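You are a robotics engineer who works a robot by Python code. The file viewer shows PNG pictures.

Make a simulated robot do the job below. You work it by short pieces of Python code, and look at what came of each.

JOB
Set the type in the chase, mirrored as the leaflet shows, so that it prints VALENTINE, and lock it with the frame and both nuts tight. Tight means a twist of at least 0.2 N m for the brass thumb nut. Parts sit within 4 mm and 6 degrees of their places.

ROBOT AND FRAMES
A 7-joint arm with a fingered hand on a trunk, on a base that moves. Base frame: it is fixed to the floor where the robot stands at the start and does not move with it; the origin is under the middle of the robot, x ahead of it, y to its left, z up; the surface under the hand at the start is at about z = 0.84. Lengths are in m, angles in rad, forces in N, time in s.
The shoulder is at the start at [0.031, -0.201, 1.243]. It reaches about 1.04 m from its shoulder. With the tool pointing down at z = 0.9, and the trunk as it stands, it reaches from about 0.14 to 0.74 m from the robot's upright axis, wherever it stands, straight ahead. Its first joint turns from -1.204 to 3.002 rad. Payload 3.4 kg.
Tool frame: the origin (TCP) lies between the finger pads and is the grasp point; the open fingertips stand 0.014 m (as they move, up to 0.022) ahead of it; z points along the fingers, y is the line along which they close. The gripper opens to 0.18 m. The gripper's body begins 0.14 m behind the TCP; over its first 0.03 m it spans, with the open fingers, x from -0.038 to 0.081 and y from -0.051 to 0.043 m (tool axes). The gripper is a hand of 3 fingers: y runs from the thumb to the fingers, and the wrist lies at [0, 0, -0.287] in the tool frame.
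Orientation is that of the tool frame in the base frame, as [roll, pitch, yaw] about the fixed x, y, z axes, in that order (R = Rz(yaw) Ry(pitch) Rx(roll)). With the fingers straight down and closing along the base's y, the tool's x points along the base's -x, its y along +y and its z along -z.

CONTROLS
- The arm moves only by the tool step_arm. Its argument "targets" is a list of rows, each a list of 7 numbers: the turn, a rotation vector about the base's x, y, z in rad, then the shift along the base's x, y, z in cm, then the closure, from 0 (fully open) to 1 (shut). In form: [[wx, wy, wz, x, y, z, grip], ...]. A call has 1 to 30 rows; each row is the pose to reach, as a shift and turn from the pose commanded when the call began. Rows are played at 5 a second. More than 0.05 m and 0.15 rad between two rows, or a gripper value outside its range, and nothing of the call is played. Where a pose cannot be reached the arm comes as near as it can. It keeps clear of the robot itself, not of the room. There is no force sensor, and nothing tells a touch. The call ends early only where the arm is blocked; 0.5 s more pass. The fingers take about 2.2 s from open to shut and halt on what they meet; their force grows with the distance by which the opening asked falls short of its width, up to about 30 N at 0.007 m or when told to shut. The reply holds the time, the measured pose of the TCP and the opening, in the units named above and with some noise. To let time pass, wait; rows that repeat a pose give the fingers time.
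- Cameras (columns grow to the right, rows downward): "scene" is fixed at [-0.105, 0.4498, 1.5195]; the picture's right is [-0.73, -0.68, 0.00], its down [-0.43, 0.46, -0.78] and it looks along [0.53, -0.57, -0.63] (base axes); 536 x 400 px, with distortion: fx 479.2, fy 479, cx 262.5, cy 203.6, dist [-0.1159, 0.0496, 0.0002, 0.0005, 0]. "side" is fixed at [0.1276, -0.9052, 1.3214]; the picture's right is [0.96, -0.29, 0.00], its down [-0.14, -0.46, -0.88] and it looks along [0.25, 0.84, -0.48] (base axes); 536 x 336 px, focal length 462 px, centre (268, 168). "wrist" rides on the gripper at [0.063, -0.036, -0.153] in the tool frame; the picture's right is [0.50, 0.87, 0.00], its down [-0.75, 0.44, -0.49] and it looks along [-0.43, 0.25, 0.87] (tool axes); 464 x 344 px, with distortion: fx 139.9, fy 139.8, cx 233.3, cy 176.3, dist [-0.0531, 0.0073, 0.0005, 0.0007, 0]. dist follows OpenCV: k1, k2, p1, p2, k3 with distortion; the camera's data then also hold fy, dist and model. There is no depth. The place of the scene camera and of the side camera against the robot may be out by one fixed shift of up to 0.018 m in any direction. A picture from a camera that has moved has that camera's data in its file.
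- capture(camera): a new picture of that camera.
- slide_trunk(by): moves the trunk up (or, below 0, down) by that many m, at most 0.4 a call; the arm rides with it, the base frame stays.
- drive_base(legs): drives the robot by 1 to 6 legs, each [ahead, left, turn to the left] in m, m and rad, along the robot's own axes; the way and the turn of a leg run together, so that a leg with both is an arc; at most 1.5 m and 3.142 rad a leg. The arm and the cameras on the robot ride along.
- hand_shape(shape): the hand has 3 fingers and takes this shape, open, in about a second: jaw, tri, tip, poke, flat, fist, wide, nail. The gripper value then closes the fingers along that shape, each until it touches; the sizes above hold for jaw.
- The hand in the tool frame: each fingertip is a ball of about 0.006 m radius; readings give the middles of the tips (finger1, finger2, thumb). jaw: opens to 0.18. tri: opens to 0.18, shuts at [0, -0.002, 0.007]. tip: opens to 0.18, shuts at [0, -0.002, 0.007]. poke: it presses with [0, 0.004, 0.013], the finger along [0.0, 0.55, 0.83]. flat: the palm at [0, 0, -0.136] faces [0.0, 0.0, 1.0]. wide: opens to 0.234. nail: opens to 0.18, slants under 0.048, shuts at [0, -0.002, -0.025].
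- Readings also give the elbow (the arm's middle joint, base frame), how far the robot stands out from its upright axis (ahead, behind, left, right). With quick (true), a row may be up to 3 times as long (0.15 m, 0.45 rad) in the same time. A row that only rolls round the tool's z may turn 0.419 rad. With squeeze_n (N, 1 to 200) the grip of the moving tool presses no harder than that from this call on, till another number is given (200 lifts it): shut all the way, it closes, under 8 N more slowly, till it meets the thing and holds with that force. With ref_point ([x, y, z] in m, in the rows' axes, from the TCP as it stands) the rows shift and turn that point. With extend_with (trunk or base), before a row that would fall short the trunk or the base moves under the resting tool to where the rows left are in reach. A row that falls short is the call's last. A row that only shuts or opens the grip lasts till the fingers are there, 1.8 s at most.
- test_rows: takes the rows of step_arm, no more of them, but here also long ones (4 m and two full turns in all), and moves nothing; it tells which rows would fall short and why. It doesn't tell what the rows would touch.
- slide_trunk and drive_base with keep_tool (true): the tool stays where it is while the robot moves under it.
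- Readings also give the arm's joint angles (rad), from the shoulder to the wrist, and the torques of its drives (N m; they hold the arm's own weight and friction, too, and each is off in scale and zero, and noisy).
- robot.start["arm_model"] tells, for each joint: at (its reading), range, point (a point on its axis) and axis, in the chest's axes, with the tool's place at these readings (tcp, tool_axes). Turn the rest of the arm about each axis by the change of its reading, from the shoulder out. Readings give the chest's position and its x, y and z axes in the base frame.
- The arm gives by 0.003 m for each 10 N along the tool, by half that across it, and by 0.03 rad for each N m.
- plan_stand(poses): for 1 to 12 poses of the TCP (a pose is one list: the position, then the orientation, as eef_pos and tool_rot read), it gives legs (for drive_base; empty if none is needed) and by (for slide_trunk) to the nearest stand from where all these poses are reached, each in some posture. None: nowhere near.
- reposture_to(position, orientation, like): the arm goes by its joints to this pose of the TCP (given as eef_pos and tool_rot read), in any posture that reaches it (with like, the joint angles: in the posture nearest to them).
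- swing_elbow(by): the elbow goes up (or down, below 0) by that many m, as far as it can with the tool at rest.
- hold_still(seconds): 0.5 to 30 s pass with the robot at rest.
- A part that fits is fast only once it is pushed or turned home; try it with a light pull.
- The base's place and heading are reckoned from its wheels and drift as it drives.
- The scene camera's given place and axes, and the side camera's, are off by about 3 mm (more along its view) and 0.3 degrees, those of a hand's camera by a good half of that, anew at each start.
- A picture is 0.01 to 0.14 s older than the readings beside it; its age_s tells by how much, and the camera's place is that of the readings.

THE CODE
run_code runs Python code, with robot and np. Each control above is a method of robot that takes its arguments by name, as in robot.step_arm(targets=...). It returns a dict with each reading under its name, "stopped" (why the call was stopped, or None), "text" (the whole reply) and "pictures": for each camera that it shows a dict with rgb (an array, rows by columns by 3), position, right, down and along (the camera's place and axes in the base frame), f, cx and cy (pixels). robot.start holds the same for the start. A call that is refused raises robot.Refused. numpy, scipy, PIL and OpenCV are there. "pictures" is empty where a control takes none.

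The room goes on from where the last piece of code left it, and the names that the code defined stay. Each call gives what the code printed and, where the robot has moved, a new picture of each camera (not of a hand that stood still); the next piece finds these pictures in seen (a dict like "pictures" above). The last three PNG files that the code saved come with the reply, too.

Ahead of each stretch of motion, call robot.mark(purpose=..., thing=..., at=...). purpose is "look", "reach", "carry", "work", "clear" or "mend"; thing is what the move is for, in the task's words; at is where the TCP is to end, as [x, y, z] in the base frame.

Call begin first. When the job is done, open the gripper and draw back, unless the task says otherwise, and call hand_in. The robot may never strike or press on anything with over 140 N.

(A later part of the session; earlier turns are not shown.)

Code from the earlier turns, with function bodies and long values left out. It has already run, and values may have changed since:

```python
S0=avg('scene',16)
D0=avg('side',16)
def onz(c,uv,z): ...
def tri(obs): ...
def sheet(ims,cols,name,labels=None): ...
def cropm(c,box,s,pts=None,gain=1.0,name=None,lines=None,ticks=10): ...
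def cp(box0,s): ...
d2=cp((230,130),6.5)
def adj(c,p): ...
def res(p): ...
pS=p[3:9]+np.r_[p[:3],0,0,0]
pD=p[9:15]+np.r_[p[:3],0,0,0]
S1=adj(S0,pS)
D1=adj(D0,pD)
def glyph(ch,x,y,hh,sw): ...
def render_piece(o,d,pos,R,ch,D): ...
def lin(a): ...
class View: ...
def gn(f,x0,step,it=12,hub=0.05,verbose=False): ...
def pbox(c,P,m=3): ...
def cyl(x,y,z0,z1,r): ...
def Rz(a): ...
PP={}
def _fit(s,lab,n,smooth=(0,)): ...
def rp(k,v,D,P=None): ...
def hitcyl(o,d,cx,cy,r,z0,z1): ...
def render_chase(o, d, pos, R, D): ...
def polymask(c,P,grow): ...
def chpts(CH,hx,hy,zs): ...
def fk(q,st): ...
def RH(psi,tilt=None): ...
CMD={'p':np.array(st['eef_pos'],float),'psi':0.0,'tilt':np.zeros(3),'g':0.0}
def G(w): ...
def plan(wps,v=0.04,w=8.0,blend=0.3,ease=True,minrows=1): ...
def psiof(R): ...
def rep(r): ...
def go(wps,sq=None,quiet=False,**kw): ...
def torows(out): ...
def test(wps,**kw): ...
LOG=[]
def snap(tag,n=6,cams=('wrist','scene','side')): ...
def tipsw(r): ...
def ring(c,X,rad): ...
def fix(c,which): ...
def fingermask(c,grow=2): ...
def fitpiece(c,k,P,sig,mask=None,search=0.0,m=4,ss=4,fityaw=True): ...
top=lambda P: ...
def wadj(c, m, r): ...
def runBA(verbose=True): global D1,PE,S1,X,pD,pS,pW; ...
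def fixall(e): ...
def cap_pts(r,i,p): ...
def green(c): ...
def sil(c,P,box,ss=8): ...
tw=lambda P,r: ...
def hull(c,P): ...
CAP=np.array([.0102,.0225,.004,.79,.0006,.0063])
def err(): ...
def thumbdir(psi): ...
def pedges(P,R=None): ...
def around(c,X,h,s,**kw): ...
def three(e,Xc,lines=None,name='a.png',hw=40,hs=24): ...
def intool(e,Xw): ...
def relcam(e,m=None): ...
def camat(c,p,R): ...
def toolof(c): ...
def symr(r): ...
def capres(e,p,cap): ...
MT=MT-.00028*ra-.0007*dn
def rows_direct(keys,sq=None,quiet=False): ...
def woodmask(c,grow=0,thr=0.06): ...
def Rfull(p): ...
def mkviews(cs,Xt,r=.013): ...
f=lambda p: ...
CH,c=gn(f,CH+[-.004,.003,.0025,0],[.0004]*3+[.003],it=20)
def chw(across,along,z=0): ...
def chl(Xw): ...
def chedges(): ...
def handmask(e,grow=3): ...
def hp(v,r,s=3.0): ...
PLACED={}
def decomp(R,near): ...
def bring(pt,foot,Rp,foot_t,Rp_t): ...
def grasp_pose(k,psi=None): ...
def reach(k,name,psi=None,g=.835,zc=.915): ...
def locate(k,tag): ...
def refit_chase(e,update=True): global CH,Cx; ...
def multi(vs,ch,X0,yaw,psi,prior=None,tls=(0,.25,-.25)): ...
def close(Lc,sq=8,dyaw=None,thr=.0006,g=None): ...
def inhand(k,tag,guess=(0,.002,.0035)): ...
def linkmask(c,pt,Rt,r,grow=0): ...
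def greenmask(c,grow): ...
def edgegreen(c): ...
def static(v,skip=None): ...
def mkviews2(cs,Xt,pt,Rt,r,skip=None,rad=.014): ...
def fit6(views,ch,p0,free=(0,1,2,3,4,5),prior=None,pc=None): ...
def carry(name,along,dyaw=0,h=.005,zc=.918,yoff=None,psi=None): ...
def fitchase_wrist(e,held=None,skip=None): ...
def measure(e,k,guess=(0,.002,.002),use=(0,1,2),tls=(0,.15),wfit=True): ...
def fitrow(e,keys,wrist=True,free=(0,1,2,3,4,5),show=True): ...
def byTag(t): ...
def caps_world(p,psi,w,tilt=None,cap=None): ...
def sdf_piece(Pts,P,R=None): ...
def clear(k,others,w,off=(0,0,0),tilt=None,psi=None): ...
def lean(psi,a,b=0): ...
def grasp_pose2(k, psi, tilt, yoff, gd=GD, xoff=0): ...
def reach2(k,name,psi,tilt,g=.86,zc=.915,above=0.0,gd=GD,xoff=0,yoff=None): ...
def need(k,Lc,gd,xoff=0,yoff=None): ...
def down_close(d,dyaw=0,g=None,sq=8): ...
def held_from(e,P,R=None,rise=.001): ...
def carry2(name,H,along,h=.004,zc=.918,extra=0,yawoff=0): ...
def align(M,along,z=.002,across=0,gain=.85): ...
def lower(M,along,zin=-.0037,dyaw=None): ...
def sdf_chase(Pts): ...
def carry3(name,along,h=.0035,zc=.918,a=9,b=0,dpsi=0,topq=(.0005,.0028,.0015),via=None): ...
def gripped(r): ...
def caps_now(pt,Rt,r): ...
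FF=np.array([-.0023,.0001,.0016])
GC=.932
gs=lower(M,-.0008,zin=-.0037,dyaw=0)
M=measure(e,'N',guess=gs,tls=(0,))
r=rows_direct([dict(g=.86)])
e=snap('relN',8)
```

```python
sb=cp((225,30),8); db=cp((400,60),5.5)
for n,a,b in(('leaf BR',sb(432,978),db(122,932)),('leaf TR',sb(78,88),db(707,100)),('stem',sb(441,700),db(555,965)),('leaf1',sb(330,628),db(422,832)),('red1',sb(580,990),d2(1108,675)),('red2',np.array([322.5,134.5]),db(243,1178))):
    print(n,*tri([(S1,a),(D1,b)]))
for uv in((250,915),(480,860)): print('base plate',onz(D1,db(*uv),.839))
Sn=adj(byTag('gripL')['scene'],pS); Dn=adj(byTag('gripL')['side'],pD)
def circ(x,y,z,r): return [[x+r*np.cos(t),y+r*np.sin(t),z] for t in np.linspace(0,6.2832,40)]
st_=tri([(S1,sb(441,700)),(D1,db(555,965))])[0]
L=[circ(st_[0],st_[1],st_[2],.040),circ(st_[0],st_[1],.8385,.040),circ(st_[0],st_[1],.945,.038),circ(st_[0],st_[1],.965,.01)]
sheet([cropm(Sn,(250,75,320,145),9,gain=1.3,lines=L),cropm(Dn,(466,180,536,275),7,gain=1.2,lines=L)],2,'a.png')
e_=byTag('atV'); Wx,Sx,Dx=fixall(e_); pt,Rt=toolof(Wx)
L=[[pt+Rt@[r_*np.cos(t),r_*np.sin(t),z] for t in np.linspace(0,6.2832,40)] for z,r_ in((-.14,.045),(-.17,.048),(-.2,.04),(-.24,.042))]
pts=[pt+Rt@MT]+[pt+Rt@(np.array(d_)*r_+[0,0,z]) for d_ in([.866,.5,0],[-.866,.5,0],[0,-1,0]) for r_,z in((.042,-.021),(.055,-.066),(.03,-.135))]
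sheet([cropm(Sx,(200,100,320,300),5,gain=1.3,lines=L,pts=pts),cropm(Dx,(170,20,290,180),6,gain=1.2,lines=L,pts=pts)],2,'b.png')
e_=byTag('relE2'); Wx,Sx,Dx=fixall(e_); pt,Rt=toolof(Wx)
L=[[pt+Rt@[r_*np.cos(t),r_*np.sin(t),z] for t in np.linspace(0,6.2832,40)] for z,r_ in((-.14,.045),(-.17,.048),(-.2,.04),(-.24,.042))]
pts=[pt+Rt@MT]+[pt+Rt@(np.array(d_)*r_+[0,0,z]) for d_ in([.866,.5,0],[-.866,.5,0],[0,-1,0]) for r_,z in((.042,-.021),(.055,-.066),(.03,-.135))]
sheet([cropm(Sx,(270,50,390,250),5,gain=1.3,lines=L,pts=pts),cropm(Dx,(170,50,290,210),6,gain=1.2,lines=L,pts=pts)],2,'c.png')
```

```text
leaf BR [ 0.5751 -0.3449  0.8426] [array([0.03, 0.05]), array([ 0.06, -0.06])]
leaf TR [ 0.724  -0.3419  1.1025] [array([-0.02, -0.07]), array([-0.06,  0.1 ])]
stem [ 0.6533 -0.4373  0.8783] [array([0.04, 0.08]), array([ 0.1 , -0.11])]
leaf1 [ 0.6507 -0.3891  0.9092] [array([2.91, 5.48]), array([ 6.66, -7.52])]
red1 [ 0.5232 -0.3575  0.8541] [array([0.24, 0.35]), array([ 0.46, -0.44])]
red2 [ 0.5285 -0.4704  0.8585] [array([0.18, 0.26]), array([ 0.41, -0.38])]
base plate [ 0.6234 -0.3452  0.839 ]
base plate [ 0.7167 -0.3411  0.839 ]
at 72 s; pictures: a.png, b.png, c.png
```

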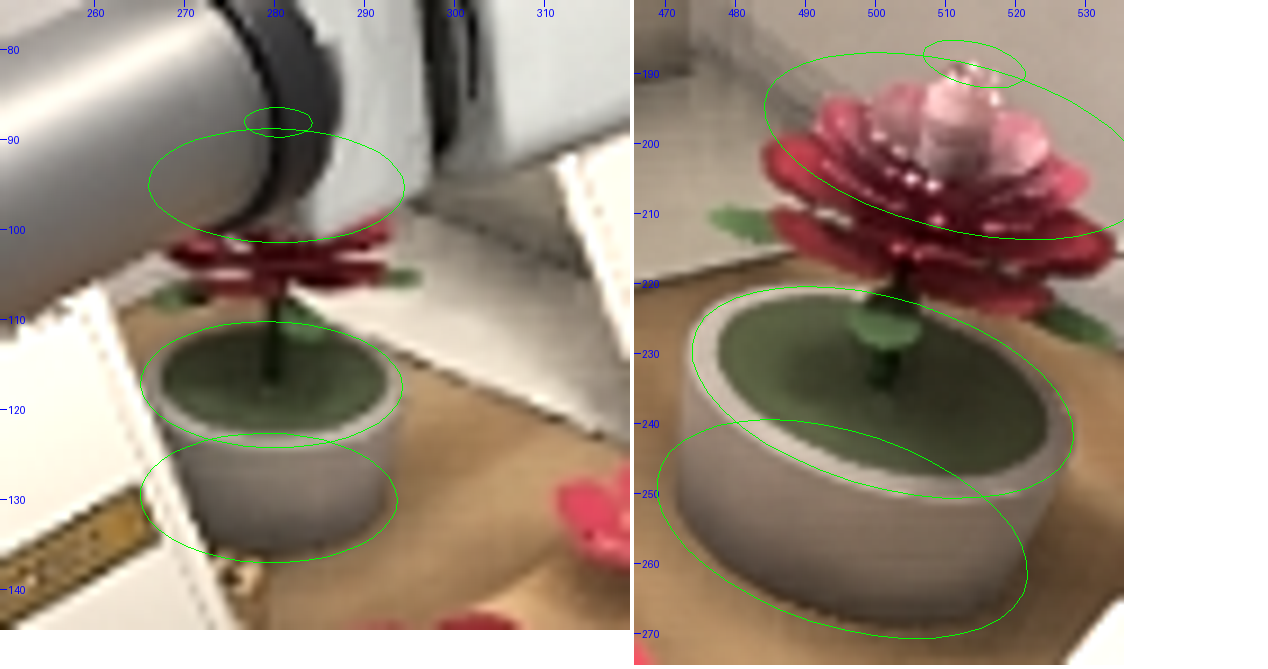

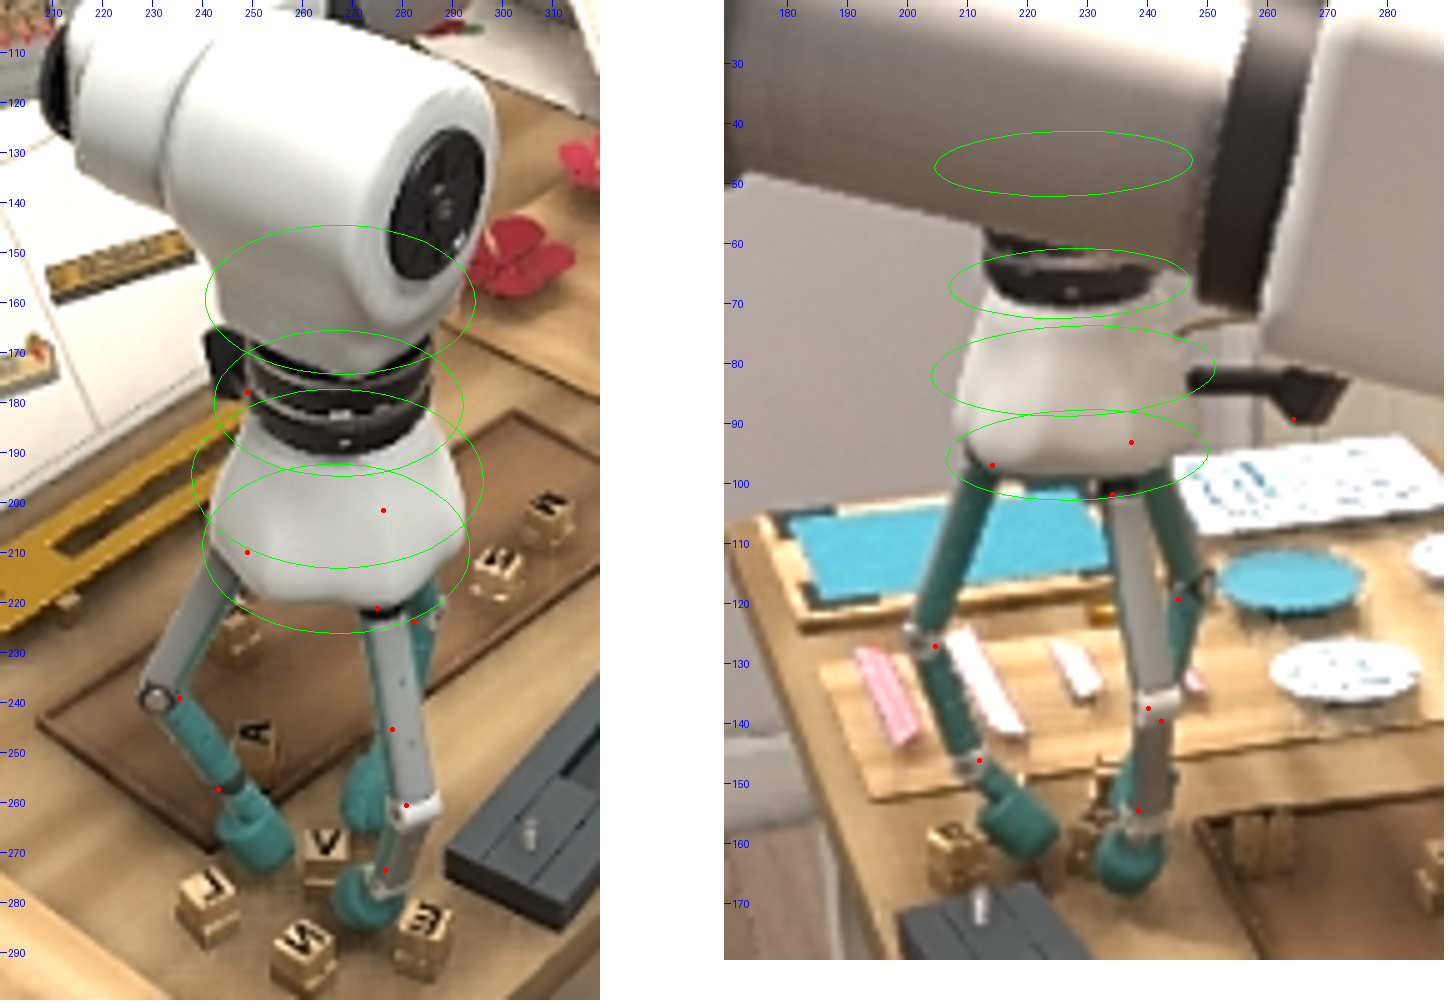

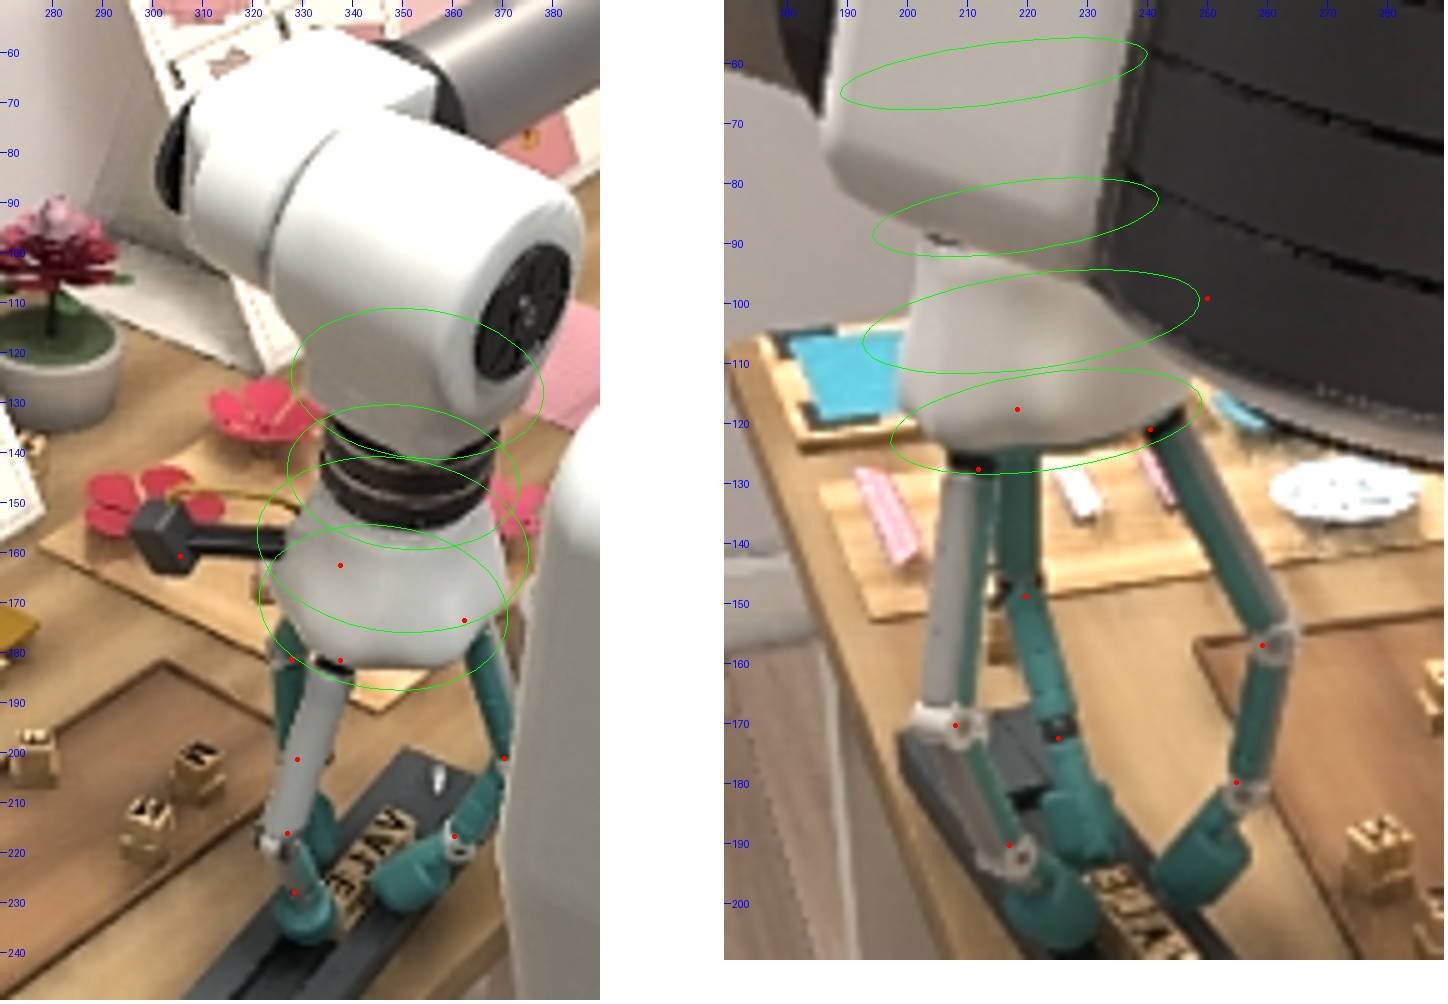

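```python
DIRS=np.array([[.866,.5,0],[-.866,.5,0],[0,-1,0]])
def hand_spheres(w):
    rho=w/2+.006; P=[];Rr=[];tag=[]
    for i,rad in enumerate(DIRS):
        s={'fingertips':[rad*rho+[0,0,.007]]}; C=cap_pts(s,0,CAP).reshape(32,7,3)[::2]
        side=np.concatenate([C[:,0]+(C[:,1]-C[:,0])*a for a in np.linspace(0,1,4)]); Q=np.r_[C[:,2::2].reshape(-1,3),side]
        P+=list(Q); Rr+=[0]*len(Q); tag+=[i]*len(Q)
        J=[rad*(rho+.018)+[0,0,-.005],rad*(rho+.026)+[0,0,-.019],rad*(.0515+.5*rho)+[0,0,-.066],rad*.031+[0,0,-.135]]
        for a,b,r_ in zip(J[:-1],J[1:],(.006,.007,.008)):
            for t in np.linspace(0,1,10): P.append(a+(b-a)*t); Rr.append(r_); tag.append(i)
    for z in(-.145,-.16,-.18):
        for t in np.linspace(0,6.28,16): P.append([.035*np.cos(t),.035*np.sin(t),z]); Rr.append(.011); tag.append(3)
    for f_ in(.6,.8,1.08): P.append([MT[0]*f_,MT[1]*f_,-.167]); Rr.append(.019 if f_>1 else .012); tag.append(4)
    for z,r_ in((-.21,.04),(-.245,.048),(-.287,.065)): P.append([0,0,z]); Rr.append(r_); tag.append(5)
    return np.array(P),np.array(Rr),np.array(tag)
def sd_cyl(P,x,y,r,z0,z1):
    d=np.stack([np.hypot(P[:,0]-x,P[:,1]-y)-r,np.abs(P[:,2]-(z0+z1)/2)-(z1-z0)/2],1); return np.linalg.norm(np.maximum(d,0),axis=1)+np.minimum(d.max(1),0)
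def sd_box(P,c,R,h):
    d=np.abs((P-c)@R)-h; return np.linalg.norm(np.maximum(d,0),axis=1)+np.minimum(d.max(1),0)
BR=np.array([.5751,-.3449,.8426]); TR=np.array([.724,-.3419,1.1025]); up=(TR-BR)/np.linalg.norm(TR-BR); lf=np.array([-.0175,1,0]); lf-=up*(lf@up); lf/=np.linalg.norm(lf); nn=np.cross(lf,up)
RB=np.array([nn,lf,up]).T; cB=(BR+TR)/2+lf*.21+nn*.001
def obstacles(P):
    return {'board':sd_box(P,cB,RB,[.002,.21,.153]),'plate':sd_box(P,np.array([.66,-.134,.839]),np.eye(3),[.085,.21,.002]),
     'pot':sd_cyl(P,.6533,-.4373,.041,.838,.880),'flower':np.minimum(sd_cyl(P,.6533,-.4373,.039,.905,.942),sd_cyl(P,.6533,-.4373,.026,.93,.966)),
     'red1':sd_cyl(P,.5232,-.3575,.038,.84,.870),'red2':sd_cyl(P,.5285,-.4704,.035,.84,.877),'table':P[:,2]-.8385+.002}
def clearance(p,psi,tilt,HS,detail=False):
    P=p+HS[0]@RH(psi,tilt).T; o=obstacles(P)
    if detail: return {k:(round(float((v-HS[1]).min())*1000,1),int(HS[2][(v-HS[1]).argmin()])) for k,v in o.items()}
    return min((v-HS[1]).min() for v in o.values())
HS=hand_spheres(.025); Tt=top(PP['p5']); best=[]
for psi in range(0,360,10):
    for ld in range(150,330,15):
        for lm in(0,5,10,15,20,25):
            tl=np.cross([0,0,1.],[np.cos(np.radians(ld)),np.sin(np.radians(ld)),0])*lm
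            p=Tt-[0,0,.004]-RH(psi,tl)@[0,0,.007]; best.append((clearance(p,psi,tl,HS),psi,ld,lm))
best.sort(reverse=True)
for b in best[:14]:
    _,psi,ld,lm=b; tl=np.cross([0,0,1.],[np.cos(np.radians(ld)),np.sin(np.radians(ld)),0])*lm
    print(round(b[0]*1000,1),b[1:],clearance(Tt-[0,0,.004]-RH(psi,tl)@[0,0,.007],psi,tl,HS,True))
```

```text
2.0 (120, 240, 15) {'board': (2.0, 1), 'plate': (8.8, 1), 'pot': (3.4, 0), 'flower': (7.2, 0), 'red1': (3.9, 1), 'red2': (42.8, 0), 'table': (2.4, 0)}
2.0 (240, 240, 15) {'board': (2.0, 2), 'plate': (8.8, 2), 'pot': (3.4, 1), 'flower': (7.2, 1), 'red1': (3.9, 2), 'red2': (42.8, 1), 'table': (2.4, 1)}
2.0 (0, 240, 15) {'board': (2.0, 0), 'plate': (8.8, 0), 'pot': (3.4, 2), 'flower': (7.2, 2), 'red1': (3.9, 0), 'red2': (42.8, 2), 'table': (2.4, 2)}
1.9 (120, 255, 10) {'board': (2.0, 1), 'plate': (9.7, 1), 'pot': (1.9, 0), 'flower': (2.2, 0), 'red1': (6.4, 1), 'red2': (48.1, 0), 'table': (3.8, 0)}
1.9 (0, 255, 10) {'board': (2.0, 0), 'plate': (9.7, 0), 'pot': (1.9, 2), 'flower': (2.2, 2), 'red1': (6.4, 0), 'red2': (48.1, 2), 'table': (3.8, 2)}
1.9 (240, 255, 10) {'board': (2.0, 2), 'plate': (9.7, 2), 'pot': (1.9, 1), 'flower': (2.2, 1), 'red1': (6.4, 2), 'red2': (48.1, 1), 'table': (3.8, 1)}
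1.4 (120, 240, 10) {'board': (1.4, 1), 'plate': (9.0, 1), 'pot': (3.1, 0), 'flower': (4.6, 0), 'red1': (5.0, 1), 'red2': (47.2, 0), 'table': (4.3, 0)}
1.4 (240, 240, 10) {'board': (1.4, 2), 'plate': (9.0, 2), 'pot': (3.1, 1), 'flower': (4.6, 1), 'red1': (5.0, 2), 'red2': (47.2, 1), 'table': (4.3, 1)}
1.4 (0, 240, 10) {'board': (1.4, 0), 'plate': (9.0, 0), 'pot': (3.1, 2), 'flower': (4.6, 2), 'red1': (5.0, 0), 'red2': (47.2, 2), 'table': (4.3, 2)}
1.3 (120, 255, 15) {'board': (2.8, 1), 'plate': (10.0, 1), 'pot': (1.3, 0), 'flower': (4.0, 0), 'red1': (6.2, 1), 'red2': (44.4, 0), 'table': (1.7, 0)}
1.3 (0, 255, 15) {'board': (2.8, 0), 'plate': (10.0, 0), 'pot': (1.3, 2), 'flower': (4.0, 2), 'red1': (6.2, 0), 'red2': (44.4, 2), 'table': (1.7, 2)}
1.3 (240, 255, 15) {'board': (2.8, 2), 'plate': (10.0, 2), 'pot': (1.3, 1), 'flower': (4.0, 1), 'red1': (6.2, 2), 'red2': (44.4, 1), 'table': (1.7, 1)}
1.0 (120, 225, 15) {'board': (1.0, 1), 'plate': (7.9, 1), 'pot': (5.3, 0), 'flower': (9.8, 0), 'red1': (1.8, 1), 'red2': (42.2, 0), 'table': (3.5, 0)}
1.0 (240, 225, 15) {'board': (1.0, 2), 'plate': (7.9, 2), 'pot': (5.3, 1), 'flower': (9.8, 1), 'red1': (1.8, 2), 'red2': (42.2, 1), 'table': (3.5, 1)}
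at 72 s; pictures: none, as the robot has not moved
```

```python
from scipy.optimize import differential_evolution
HS=hand_spheres(.0245)
def poseT(x,base):
    psi=base+x[0]; tl=np.array([x[1],x[2],0]); return grasp_pose2('p5',psi,tl,x[3],x[4]),psi,tl
out={}
for base in(20.5,110.5,200.5,290.5):
    o=differential_evolution(lambda x:-clearance(*poseT(x,base),HS)+2e-5*np.hypot(x[1],x[2]),[(-12,12),(-22,22),(-22,22),(.0015,.007),(.0035,.007)],seed=1,maxiter=35,popsize=10,tol=1e-3,polish=False)
    p,psi,tl=poseT(o.x,base); out[base]=o.x; Rh=RH(psi,tl)
    print(base,o.x,round(-o.fun*1000,1),clearance(p,psi,tl,HS,True),'tip z below top',[round(float(Tt[2]-(p+Rh@(d_*.0085+[0,0,.007]))[2])*1000,1) for d_ in DIRS])
```

```text
20.5 [-11.9872  10.7036 -10.7842   0.0015   0.004 ] -1.9 {'board': (-1.5, 1), 'plate': (10.6, 0), 'pot': (-1.6, 2), 'flower': (1.7, 2), 'red1': (-1.5, 0), 'red2': (48.6, 2), 'table': (3.5, 2)} tip z below top [5.7, 2.5, 6.1]
110.5 [ 11.3759  17.43   -12.7706   0.0015   0.0035] 2.2 {'board': (2.7, 1), 'plate': (9.5, 1), 'pot': (2.7, 0), 'flower': (9.6, 0), 'red1': (2.8, 1), 'red2': (39.6, 0), 'table': (3.0, 0)} tip z below top [4.3, 2.3, -1.1]
200.5 [11.5426 18.0623 -2.6297  0.0063  0.0048] -1.3 {'board': (-0.9, 2), 'plate': (10.2, 2), 'pot': (17.8, 0), 'flower': (-0.4, 0), 'red1': (16.8, 2), 'red2': (26.3, 1), 'table': (1.1, 1)} tip z below top [3.1, 6.1, 1.5]
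290.5 [  8.6816  -0.9333 -21.702    0.0018   0.0066] -7.5 {'board': (-7.0, 0), 'plate': (-0.2, 0), 'pot': (3.8, 1), 'flower': (-2.2, 1), 'red1': (2.5, 2), 'red2': (33.7, 2), 'table': (-3.9, 2)} tip z below top [8.3, 5.4, 10.9]
at 72 s; pictures: none, as the robot has not moved
```

```python
def poseT2(x):
    psi=110.5+x[0]; tl=np.array([x[1],x[2],0]); return grasp_pose2('p5',psi,tl,x[3],x[4]),psi,tl
def pinchinfo(p,psi,tl):
    Rh=RH(psi,tl); return [(Rz(PP['p5'][3]).T@(p+Rh@np.array([s*.0075,.006,.007])-Tt)*1000).round(1) for s in(1,-1)]
def costT(x):
    p,psi,tl=poseT2(x); a,b=pinchinfo(p,psi,tl); pen=max(0,max(a[2],b[2])+2.8)+max(0,max(abs(a[1]),abs(b[1]))-5.5)+max(0,abs(a[1]-b[1])-3.5)+max(0,abs(a[2]-b[2])-3)
    return -clearance(p,psi,tl,HS)+pen*.002+1e-5*np.hypot(x[1],x[2])
for lim in(12,20,35):
    o=differential_evolution(costT,[(-12,18),(0,lim),(-lim,5),(-.001,.008),(.003,.007)],seed=2,maxiter=50,popsize=10,tol=1e-3,polish=False)
    p,psi,tl=poseT2(o.x); out[lim]=o.x; print(lim,o.x,clearance(p,psi,tl,HS,True),pinchinfo(p,psi,tl))
Wg=fixall(byTag('inV'))[0]; Wh=fixall(byTag('hoverV2'))[0]
L=[circ(.5232,-.3575,.866,.038),circ(.5285,-.4704,.872,.035),[BR,BR+up*.15],circ(.6533,-.4373,.880,.041),pedges(PP['p5'])[0]]
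sheet([cropm(Dn,(370,195,490,295),6,gain=1.2,lines=L),cropm(S1,(260,115,340,175),9,gain=1.3,lines=L),cropm(fixall(LOG[0])[0],(105,70,205,160),7,gain=1.1,lines=L),cropm(Wh,(374,50,464,150),6,gain=1.1,lines=L[:2])],2,'a.png')
```

```text
12 [ 12.994   11.9787 -11.9142   0.0021   0.003 ] {'board': (1.9, 1), 'plate': (9.1, 1), 'pot': (1.9, 0), 'flower': (5.8, 0), 'red1': (2.6, 1), 'red2': (46.0, 0), 'table': (5.6, 0)} [array([-8.1,  2.1, -3.8]), array([ 6.4,  5.5, -2.9])]
20 [ 11.5416  17.8522 -13.4934   0.002    0.0034] {'board': (2.5, 1), 'plate': (9.3, 1), 'pot': (2.5, 0), 'flower': (9.8, 0), 'red1': (2.7, 1), 'red2': (39.3, 0), 'table': (3.1, 0)} [array([-8. ,  2.2, -4.8]), array([ 6.5,  5.5, -2.8])]
35 [  9.9335  15.5707 -22.0081   0.008    0.0032] {'board': (0.9, 1), 'plate': (5.4, 1), 'pot': (3.2, 0), 'flower': (13.5, 0), 'red1': (0.9, 1), 'red2': (37.3, 0), 'table': (4.6, 0)} [array([-7. , -3.4, -4. ]), array([ 7.7, -0.7, -3.4])]
at 72 s; pictures: a.png
```

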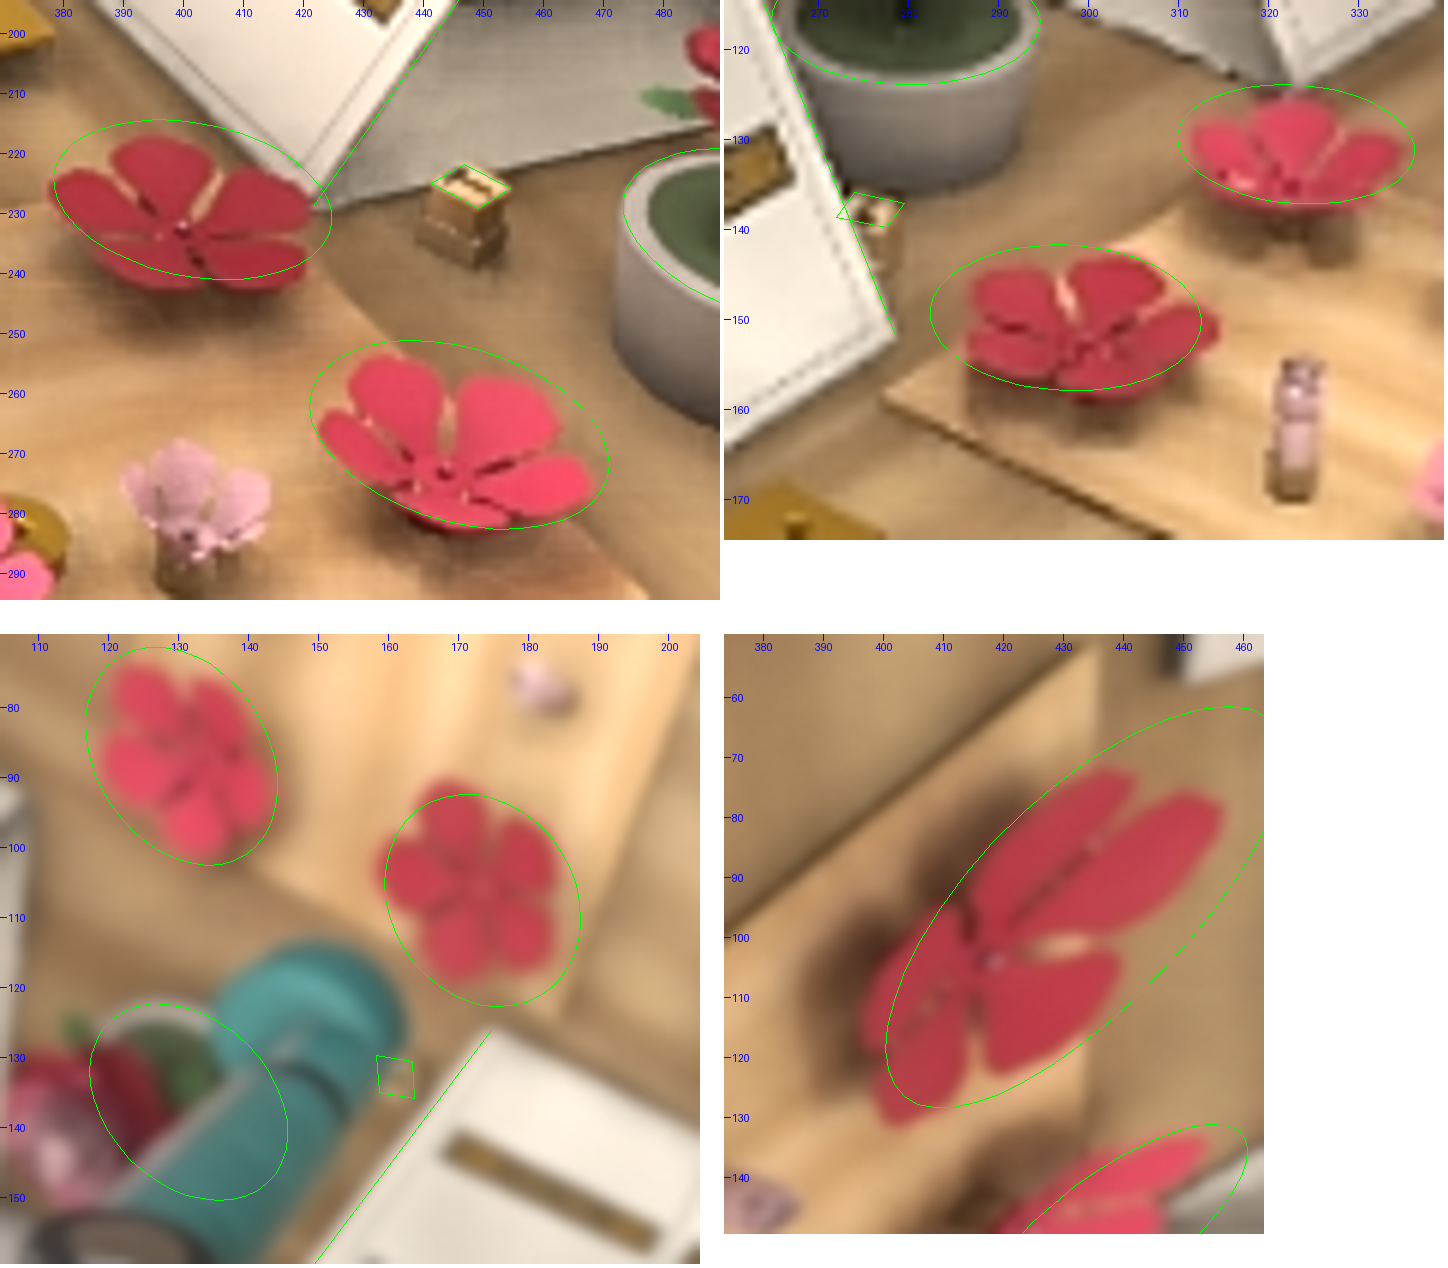

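```python
def obstacles(P):
    return {'board':sd_box(P,cB,RB,[.002,.21,.153]),'plate':sd_box(P,np.array([.66,-.134,.839]),np.eye(3),[.085,.21,.002]),
     'pot':sd_cyl(P,.6533,-.4373,.041,.838,.880),'flower':np.minimum(sd_cyl(P,.6533,-.4373,.039,.905,.942),sd_cyl(P,.6533,-.4373,.026,.93,.966)),
     'red1':sd_cyl(P,.5205,-.360,.037,.84,.868),'red2':sd_cyl(P,.5285,-.4704,.035,.84,.877),'table':P[:,2]-.8385+.002}
HS=hand_spheres(.025)
xT=np.array([11.5,14.5,-12,.0022,.0035]); pT,psiT,tlT=poseT2(xT); print(pT,clearance(pT,psiT,tlT,HS,True),pinchinfo(pT,psiT,tlT))
def Tclear(p,psi,tl): return [round(float(sdf_piece(c,PP['p5']))*1000,1) for c in caps_world(p,psi,.025,tl)]
off=[np.array(o)/1000 for o in([0,0,0],[-1,-1,5],[-2.5,-2.5,10],[-8,-7,20],[-16,-13,32],[-30,-18,50],[-55,-15,75],[-90,0,90])]
for a,b in zip(off[:-1],off[1:]):
    for t in(0,.5):
        p=pT+a+(b-a)*t; print(((p-pT)*1000).round(1),{k:v[0] for k,v in clearance(p,psiT,tlT,HS,True).items() if v[0]<15},Tclear(p,psiT,tlT))
p0=CMD['p']
wT=[dict(p=p0+[0,0,.022],v=.012),dict(p=p0+[.02,-.02,.06],v=.03),dict(p=pT+off[7]-FF,psi=psiT,tilt=tlT,v=.04),dict(p=pT+off[6]-FF,v=.025),dict(p=pT+off[5]-FF,v=.018),dict(p=pT+off[4]-FF,v=.01)]
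test(wT+[dict(p=pT-FF)])
```

```text
[ 0.6077 -0.3708  0.865 ] {'board': (1.5, 1), 'plate': (8.8, 1), 'pot': (2.3, 0), 'flower': (7.7, 0), 'red1': (7.3, 1), 'red2': (42.8, 0), 'table': (4.0, 0)} [array([-8. ,  2.1, -4.6]), array([ 6.6,  5.3, -3. ])]
[0. 0. 0.] {'board': 1.5, 'plate': 8.8, 'pot': 2.3, 'flower': 7.7, 'red1': 7.3, 'table': 4.0} [3.0, 1.9, 6.9]
[-0.5 -0.5  2.5] {'board': 2.6, 'plate': 11.0, 'pot': 2.6, 'flower': 7.5, 'red1': 8.5, 'table': 6.5} [4.3, 2.0, 7.6]
[-1. -1.  5.] {'board': 3.1, 'plate': 13.4, 'pot': 3.0, 'flower': 7.6, 'red1': 9.6, 'table': 9.0} [4.7, 2.6, 8.8]
[-1.8 -1.7  7.5] {'board': 3.9, 'pot': 3.4, 'flower': 7.7, 'red1': 10.5, 'table': 11.5} [5.1, 4.1, 10.2]
[-2.5 -2.5 10. ] {'board': 5.2, 'pot': 4.1, 'flower': 8.1, 'red1': 9.9, 'table': 14.0} [6.2, 6.1, 11.8]
[-5.2 -4.7 15. ] {'board': 8.0, 'pot': 5.7, 'flower': 9.7, 'red1': 8.5} [10.2, 11.9, 14.7]
[-8. -7. 20.] {'board': 11.3, 'pot': 6.9, 'flower': 11.4, 'red1': 10.3} [15.4, 16.2, 17.5]
[-12. -10.  26.] {'board': 12.1, 'pot': 9.9, 'flower': 14.2, 'red1': 12.6} [21.0, 22.0, 20.9]
[-16. -13.  32.] {'board': 13.3, 'pot': 14.3} [27.0, 28.8, 25.4]
[-23.  -15.5  41. ] {} [35.8, 40.1, 34.1]
[-30. -18.  50.] {} [45.9, 51.6, 43.1]
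[-42.5 -16.5  62.5] {} [59.5, 69.2, 56.7]
[-55. -15.  75.] {} [74.8, 86.8, 71.8]
[-72.5  -7.5  82.5] {} [88.7, 104.7, 85.0]
21 rows: every row is in reach
at 72 s; pictures: scene, wrist, side
```

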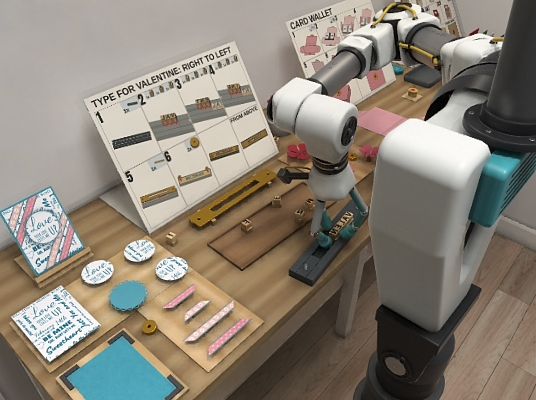

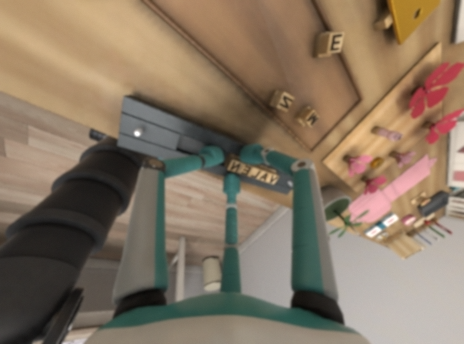

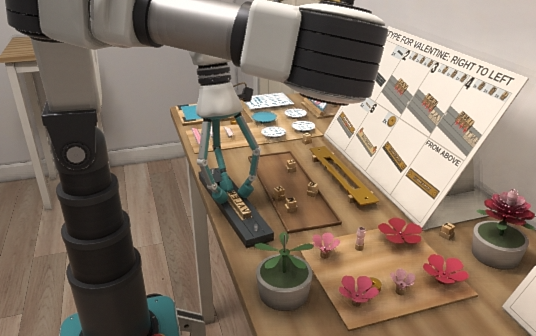

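```python
robot.mark(purpose='reach',thing='type T',at=pT.tolist())
r=go(wT); e=snap('overT',8); Wx,Sx,Dx=fixall(e); pt,Rt=toolof(Wx); print('tcp',pt,(pt-pT)*1000)
L=[circ(.5205,-.360,.866,.037),[BR,BR+up*.1,BR+up*.2],circ(.6533,-.4373,.880,.041),pedges(PP['p5'])[0]]
sheet([cropm(Wx,(140,70,330,240),4,gain=1.2,lines=L,ticks=20),cropm(Dx,(380,130,536,290),4,gain=1.2,lines=L,ticks=20)],2,'b.png')
for yw in(110.5,290.5,20.5,200.5):
    Q,v,c=fitpiece(Wx,'p5',np.r_[PP['p5'][:3],np.radians(yw)],1.15,fingermask(Wx,1),search=.003); print(yw,(Q-PP['p5'])[:2]*1000,np.degrees(Q[3]),c)
Q,v,c=fitpiece(Wx,'p5',PP['p5'],1.15,fingermask(Wx,1),search=.003); v.show(12).save('a.png')
```

```text
t 76.8 stopped None pos [0.5926, -0.3854, 0.8959] err mm [-1.4 -1.5  0.5] rot err deg [-0.05 -0.02  0.13] w 0.026 q [1.491, 1.223, -1.618, 1.422, -1.372, 1.155, -0.421]
tcp [ 0.5923 -0.384   0.8953] [-15.3546 -13.2069  30.3912]
110.5 [2.1077 1.1696] 109.27419083720245 2.12829264226506
290.5 [ 2.2731 -0.1706] 291.1650086801125 2.7088106790848503
20.5 [3.  0.6] 20.5 3.028424247581769
200.5 [2.3965 0.0982] 198.79950485745658 3.024399385214012
at 77 s; pictures: scene, wrist, side, b.png, a.png
```

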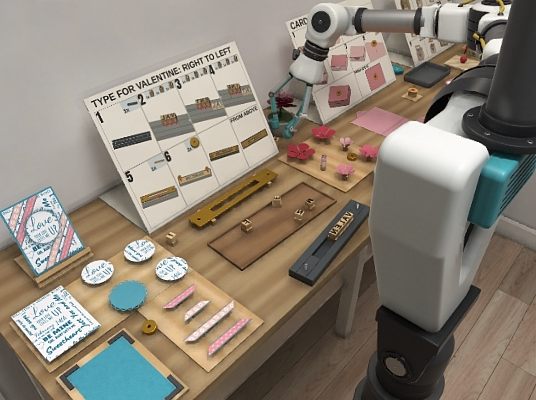

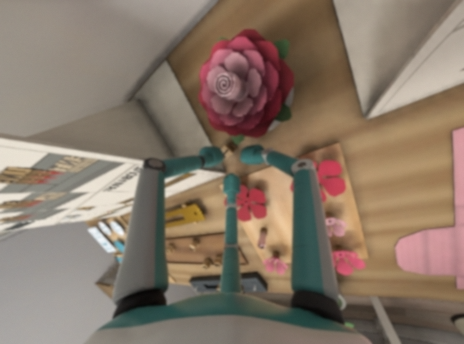

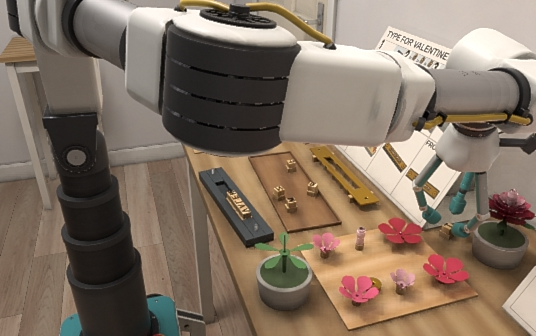

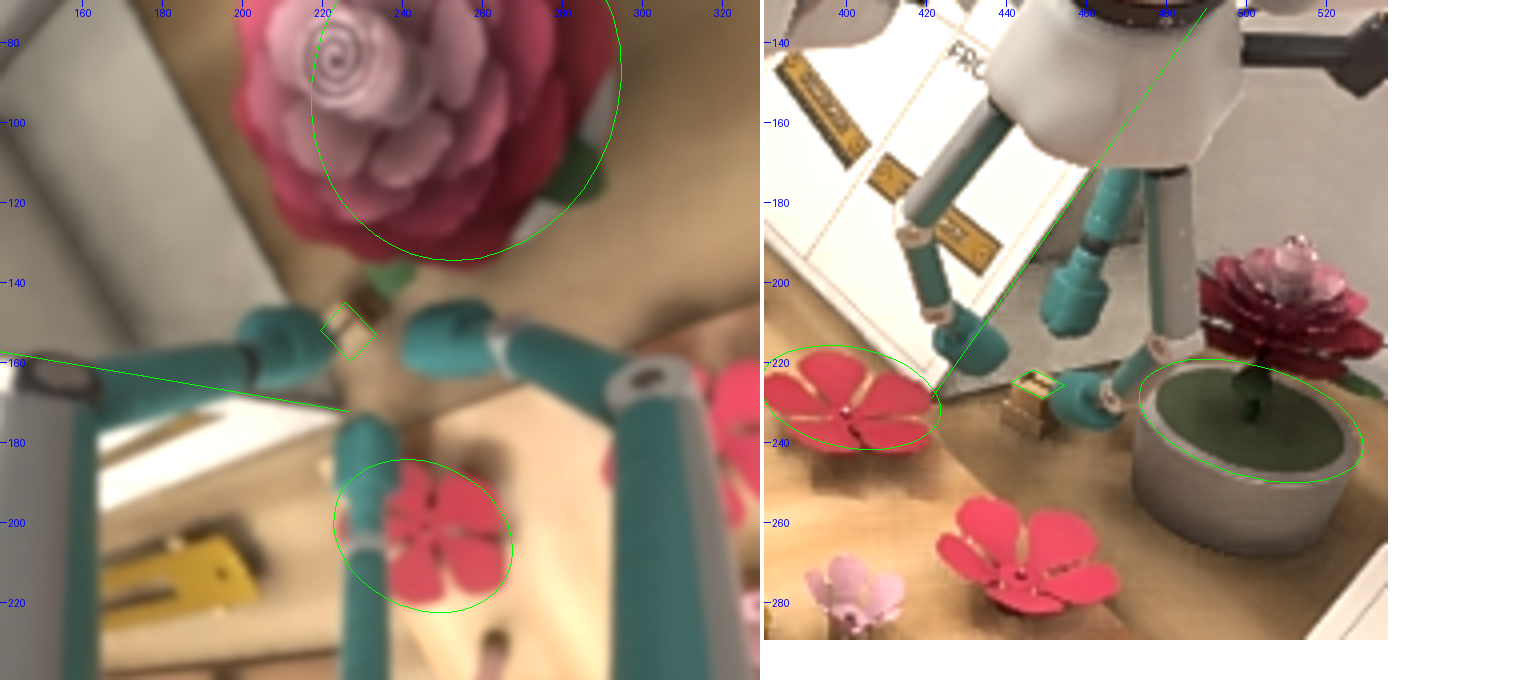

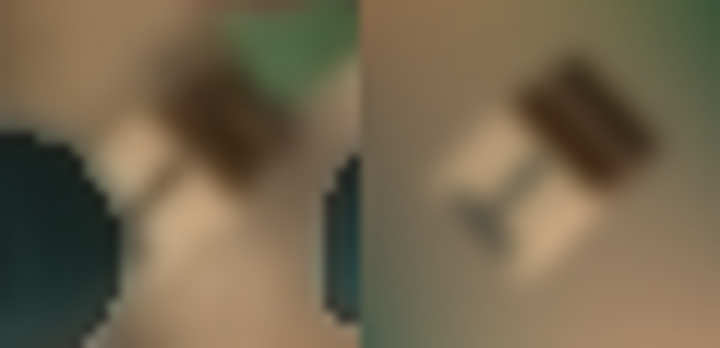

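```python
dT=np.array([.0015,.0007,0]); e0=pt-CMD['p']
r=go([dict(p=pT+dT+off[3]-e0,v=.008),dict(p=pT+dT+off[2]-e0,v=.006)])
e=snap('overT2',8); Wx,Sx,Dx=fixall(e); pt,Rt=toolof(Wx); print('tcp rel',(pt-pT)*1000)
Q,v,c=fitpiece(Wx,'p5',PP['p5'],1.15,fingermask(Wx,1),search=.003); print((Q-PP['p5'])[:2]*1000,np.degrees(Q[3]),c)
L=[[BR,BR+up*.1,BR+up*.2],circ(.6533,-.4373,.880,.041),pedges(Q)[0]]
sheet([v.show(8),cropm(Wx,(190,125,280,205),7,gain=1.2,lines=L,ticks=10),cropm(Dx,(410,180,500,260),7,gain=1.2,lines=L+[hull(Dx,c_) for c_ in caps_now(pt,Rt,e['r'])],ticks=10)],3,'a.png')
```

```text
t 78.5 stopped None pos [0.6059, -0.3721, 0.8749] err mm [-2.4  0.4 -0.1] rot err deg [-0.05 -0.02  0.13] w 0.026 q [1.457, 1.171, -1.623, 1.382, -1.379, 1.117, -0.415]
tcp rel [-2.3215 -0.6352 10.791 ]
[0.5318 2.3878] 108.08881231982879 3.2165125596273594
at 78 s; pictures: scene, wrist, side, a.png
```

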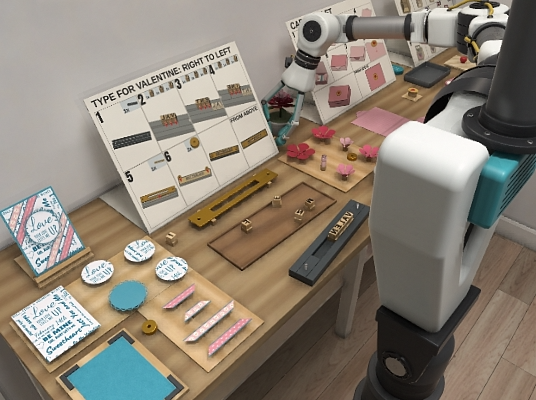

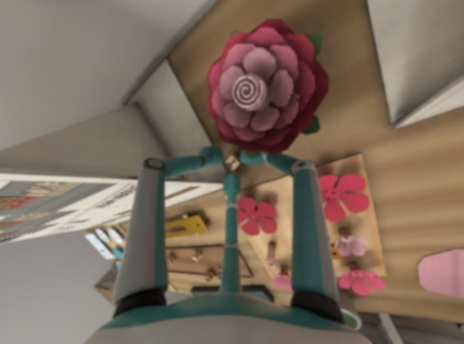

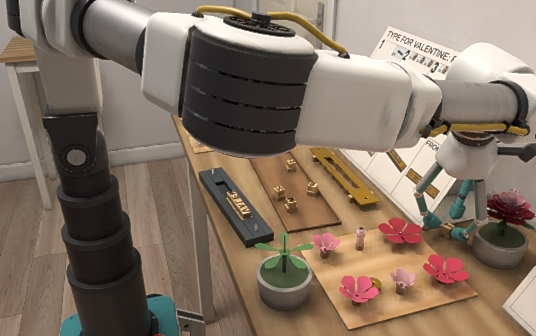

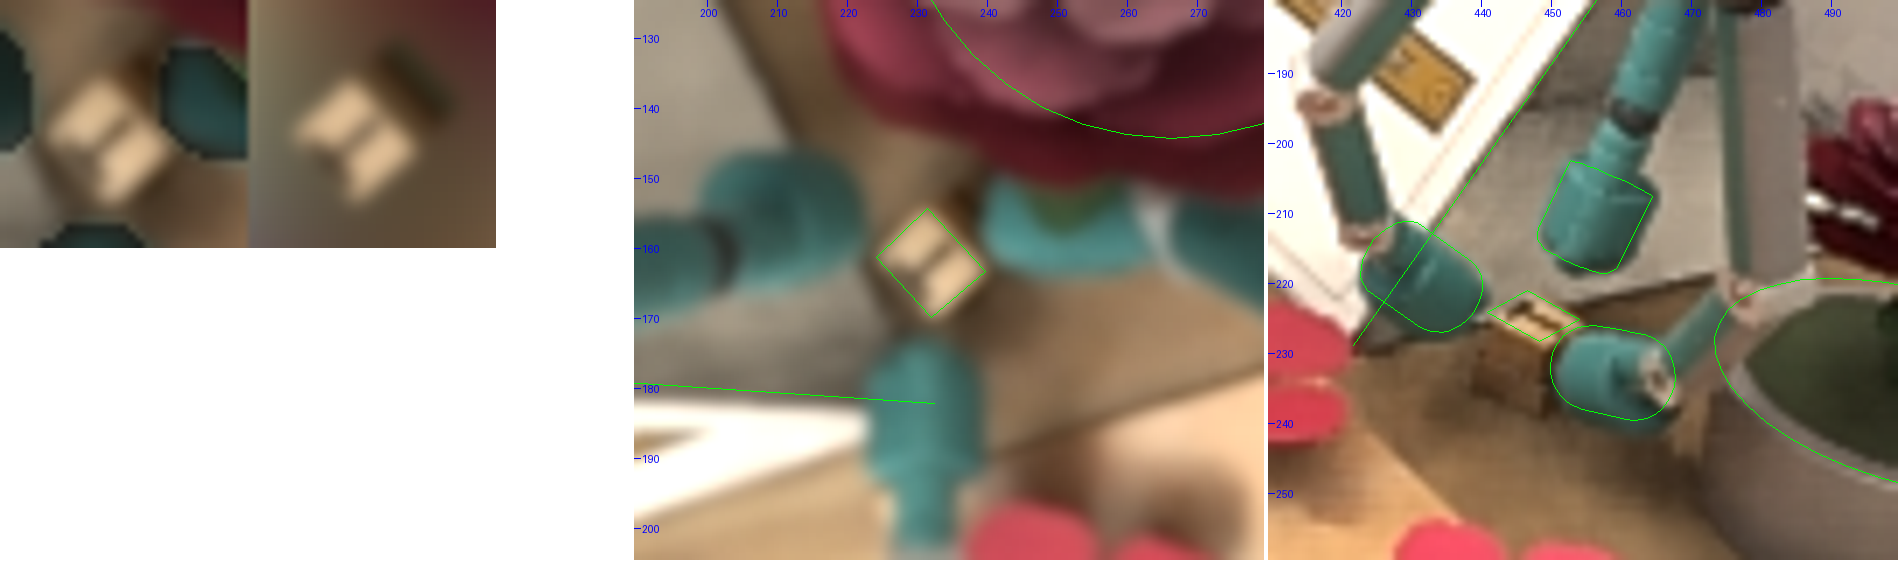

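```python
QT=Q.copy(); p0=CMD['p']; d=np.array([.0027,.0026,-.0102])
r=rows_direct([dict(p=p0+d*[.35,.35,.3]),dict(p=p0+d*[.7,.7,.65]),dict(p=p0+d,psi=CMD['psi']-1.5),dict(),dict(g=GC)],sq=8); print(r['fingertips'])
e=snap('gripT',8); Wx,Sx,Dx=fixall(e); pt,Rt=toolof(Wx)
L=[[BR,BR+up*.1,BR+up*.2],circ(.6533,-.4373,.880,.041),pedges(QT)[0]]
sheet([cropm(Wx,(190,125,280,205),7,gain=1.2,lines=L,ticks=10),cropm(Dx,(410,180,500,260),7,gain=1.2,lines=L,ticks=10)],3,'a.png')
```

```text
t 80.8 stopped None pos [0.6086, -0.3688, 0.8657] err mm [-2.4  1.1  0.9] rot err deg [ 0.05  0.14 -0.09] w 0.0161 q [1.44, 1.159, -1.627, 1.37, -1.377, 1.098, -0.391]
[[0.0112, 0.0057, 0.0067], [-0.0125, 0.0033, 0.0054], [0.0011, -0.0087, 0.0051]]
at 81 s; pictures: scene, wrist, side, a.png
```

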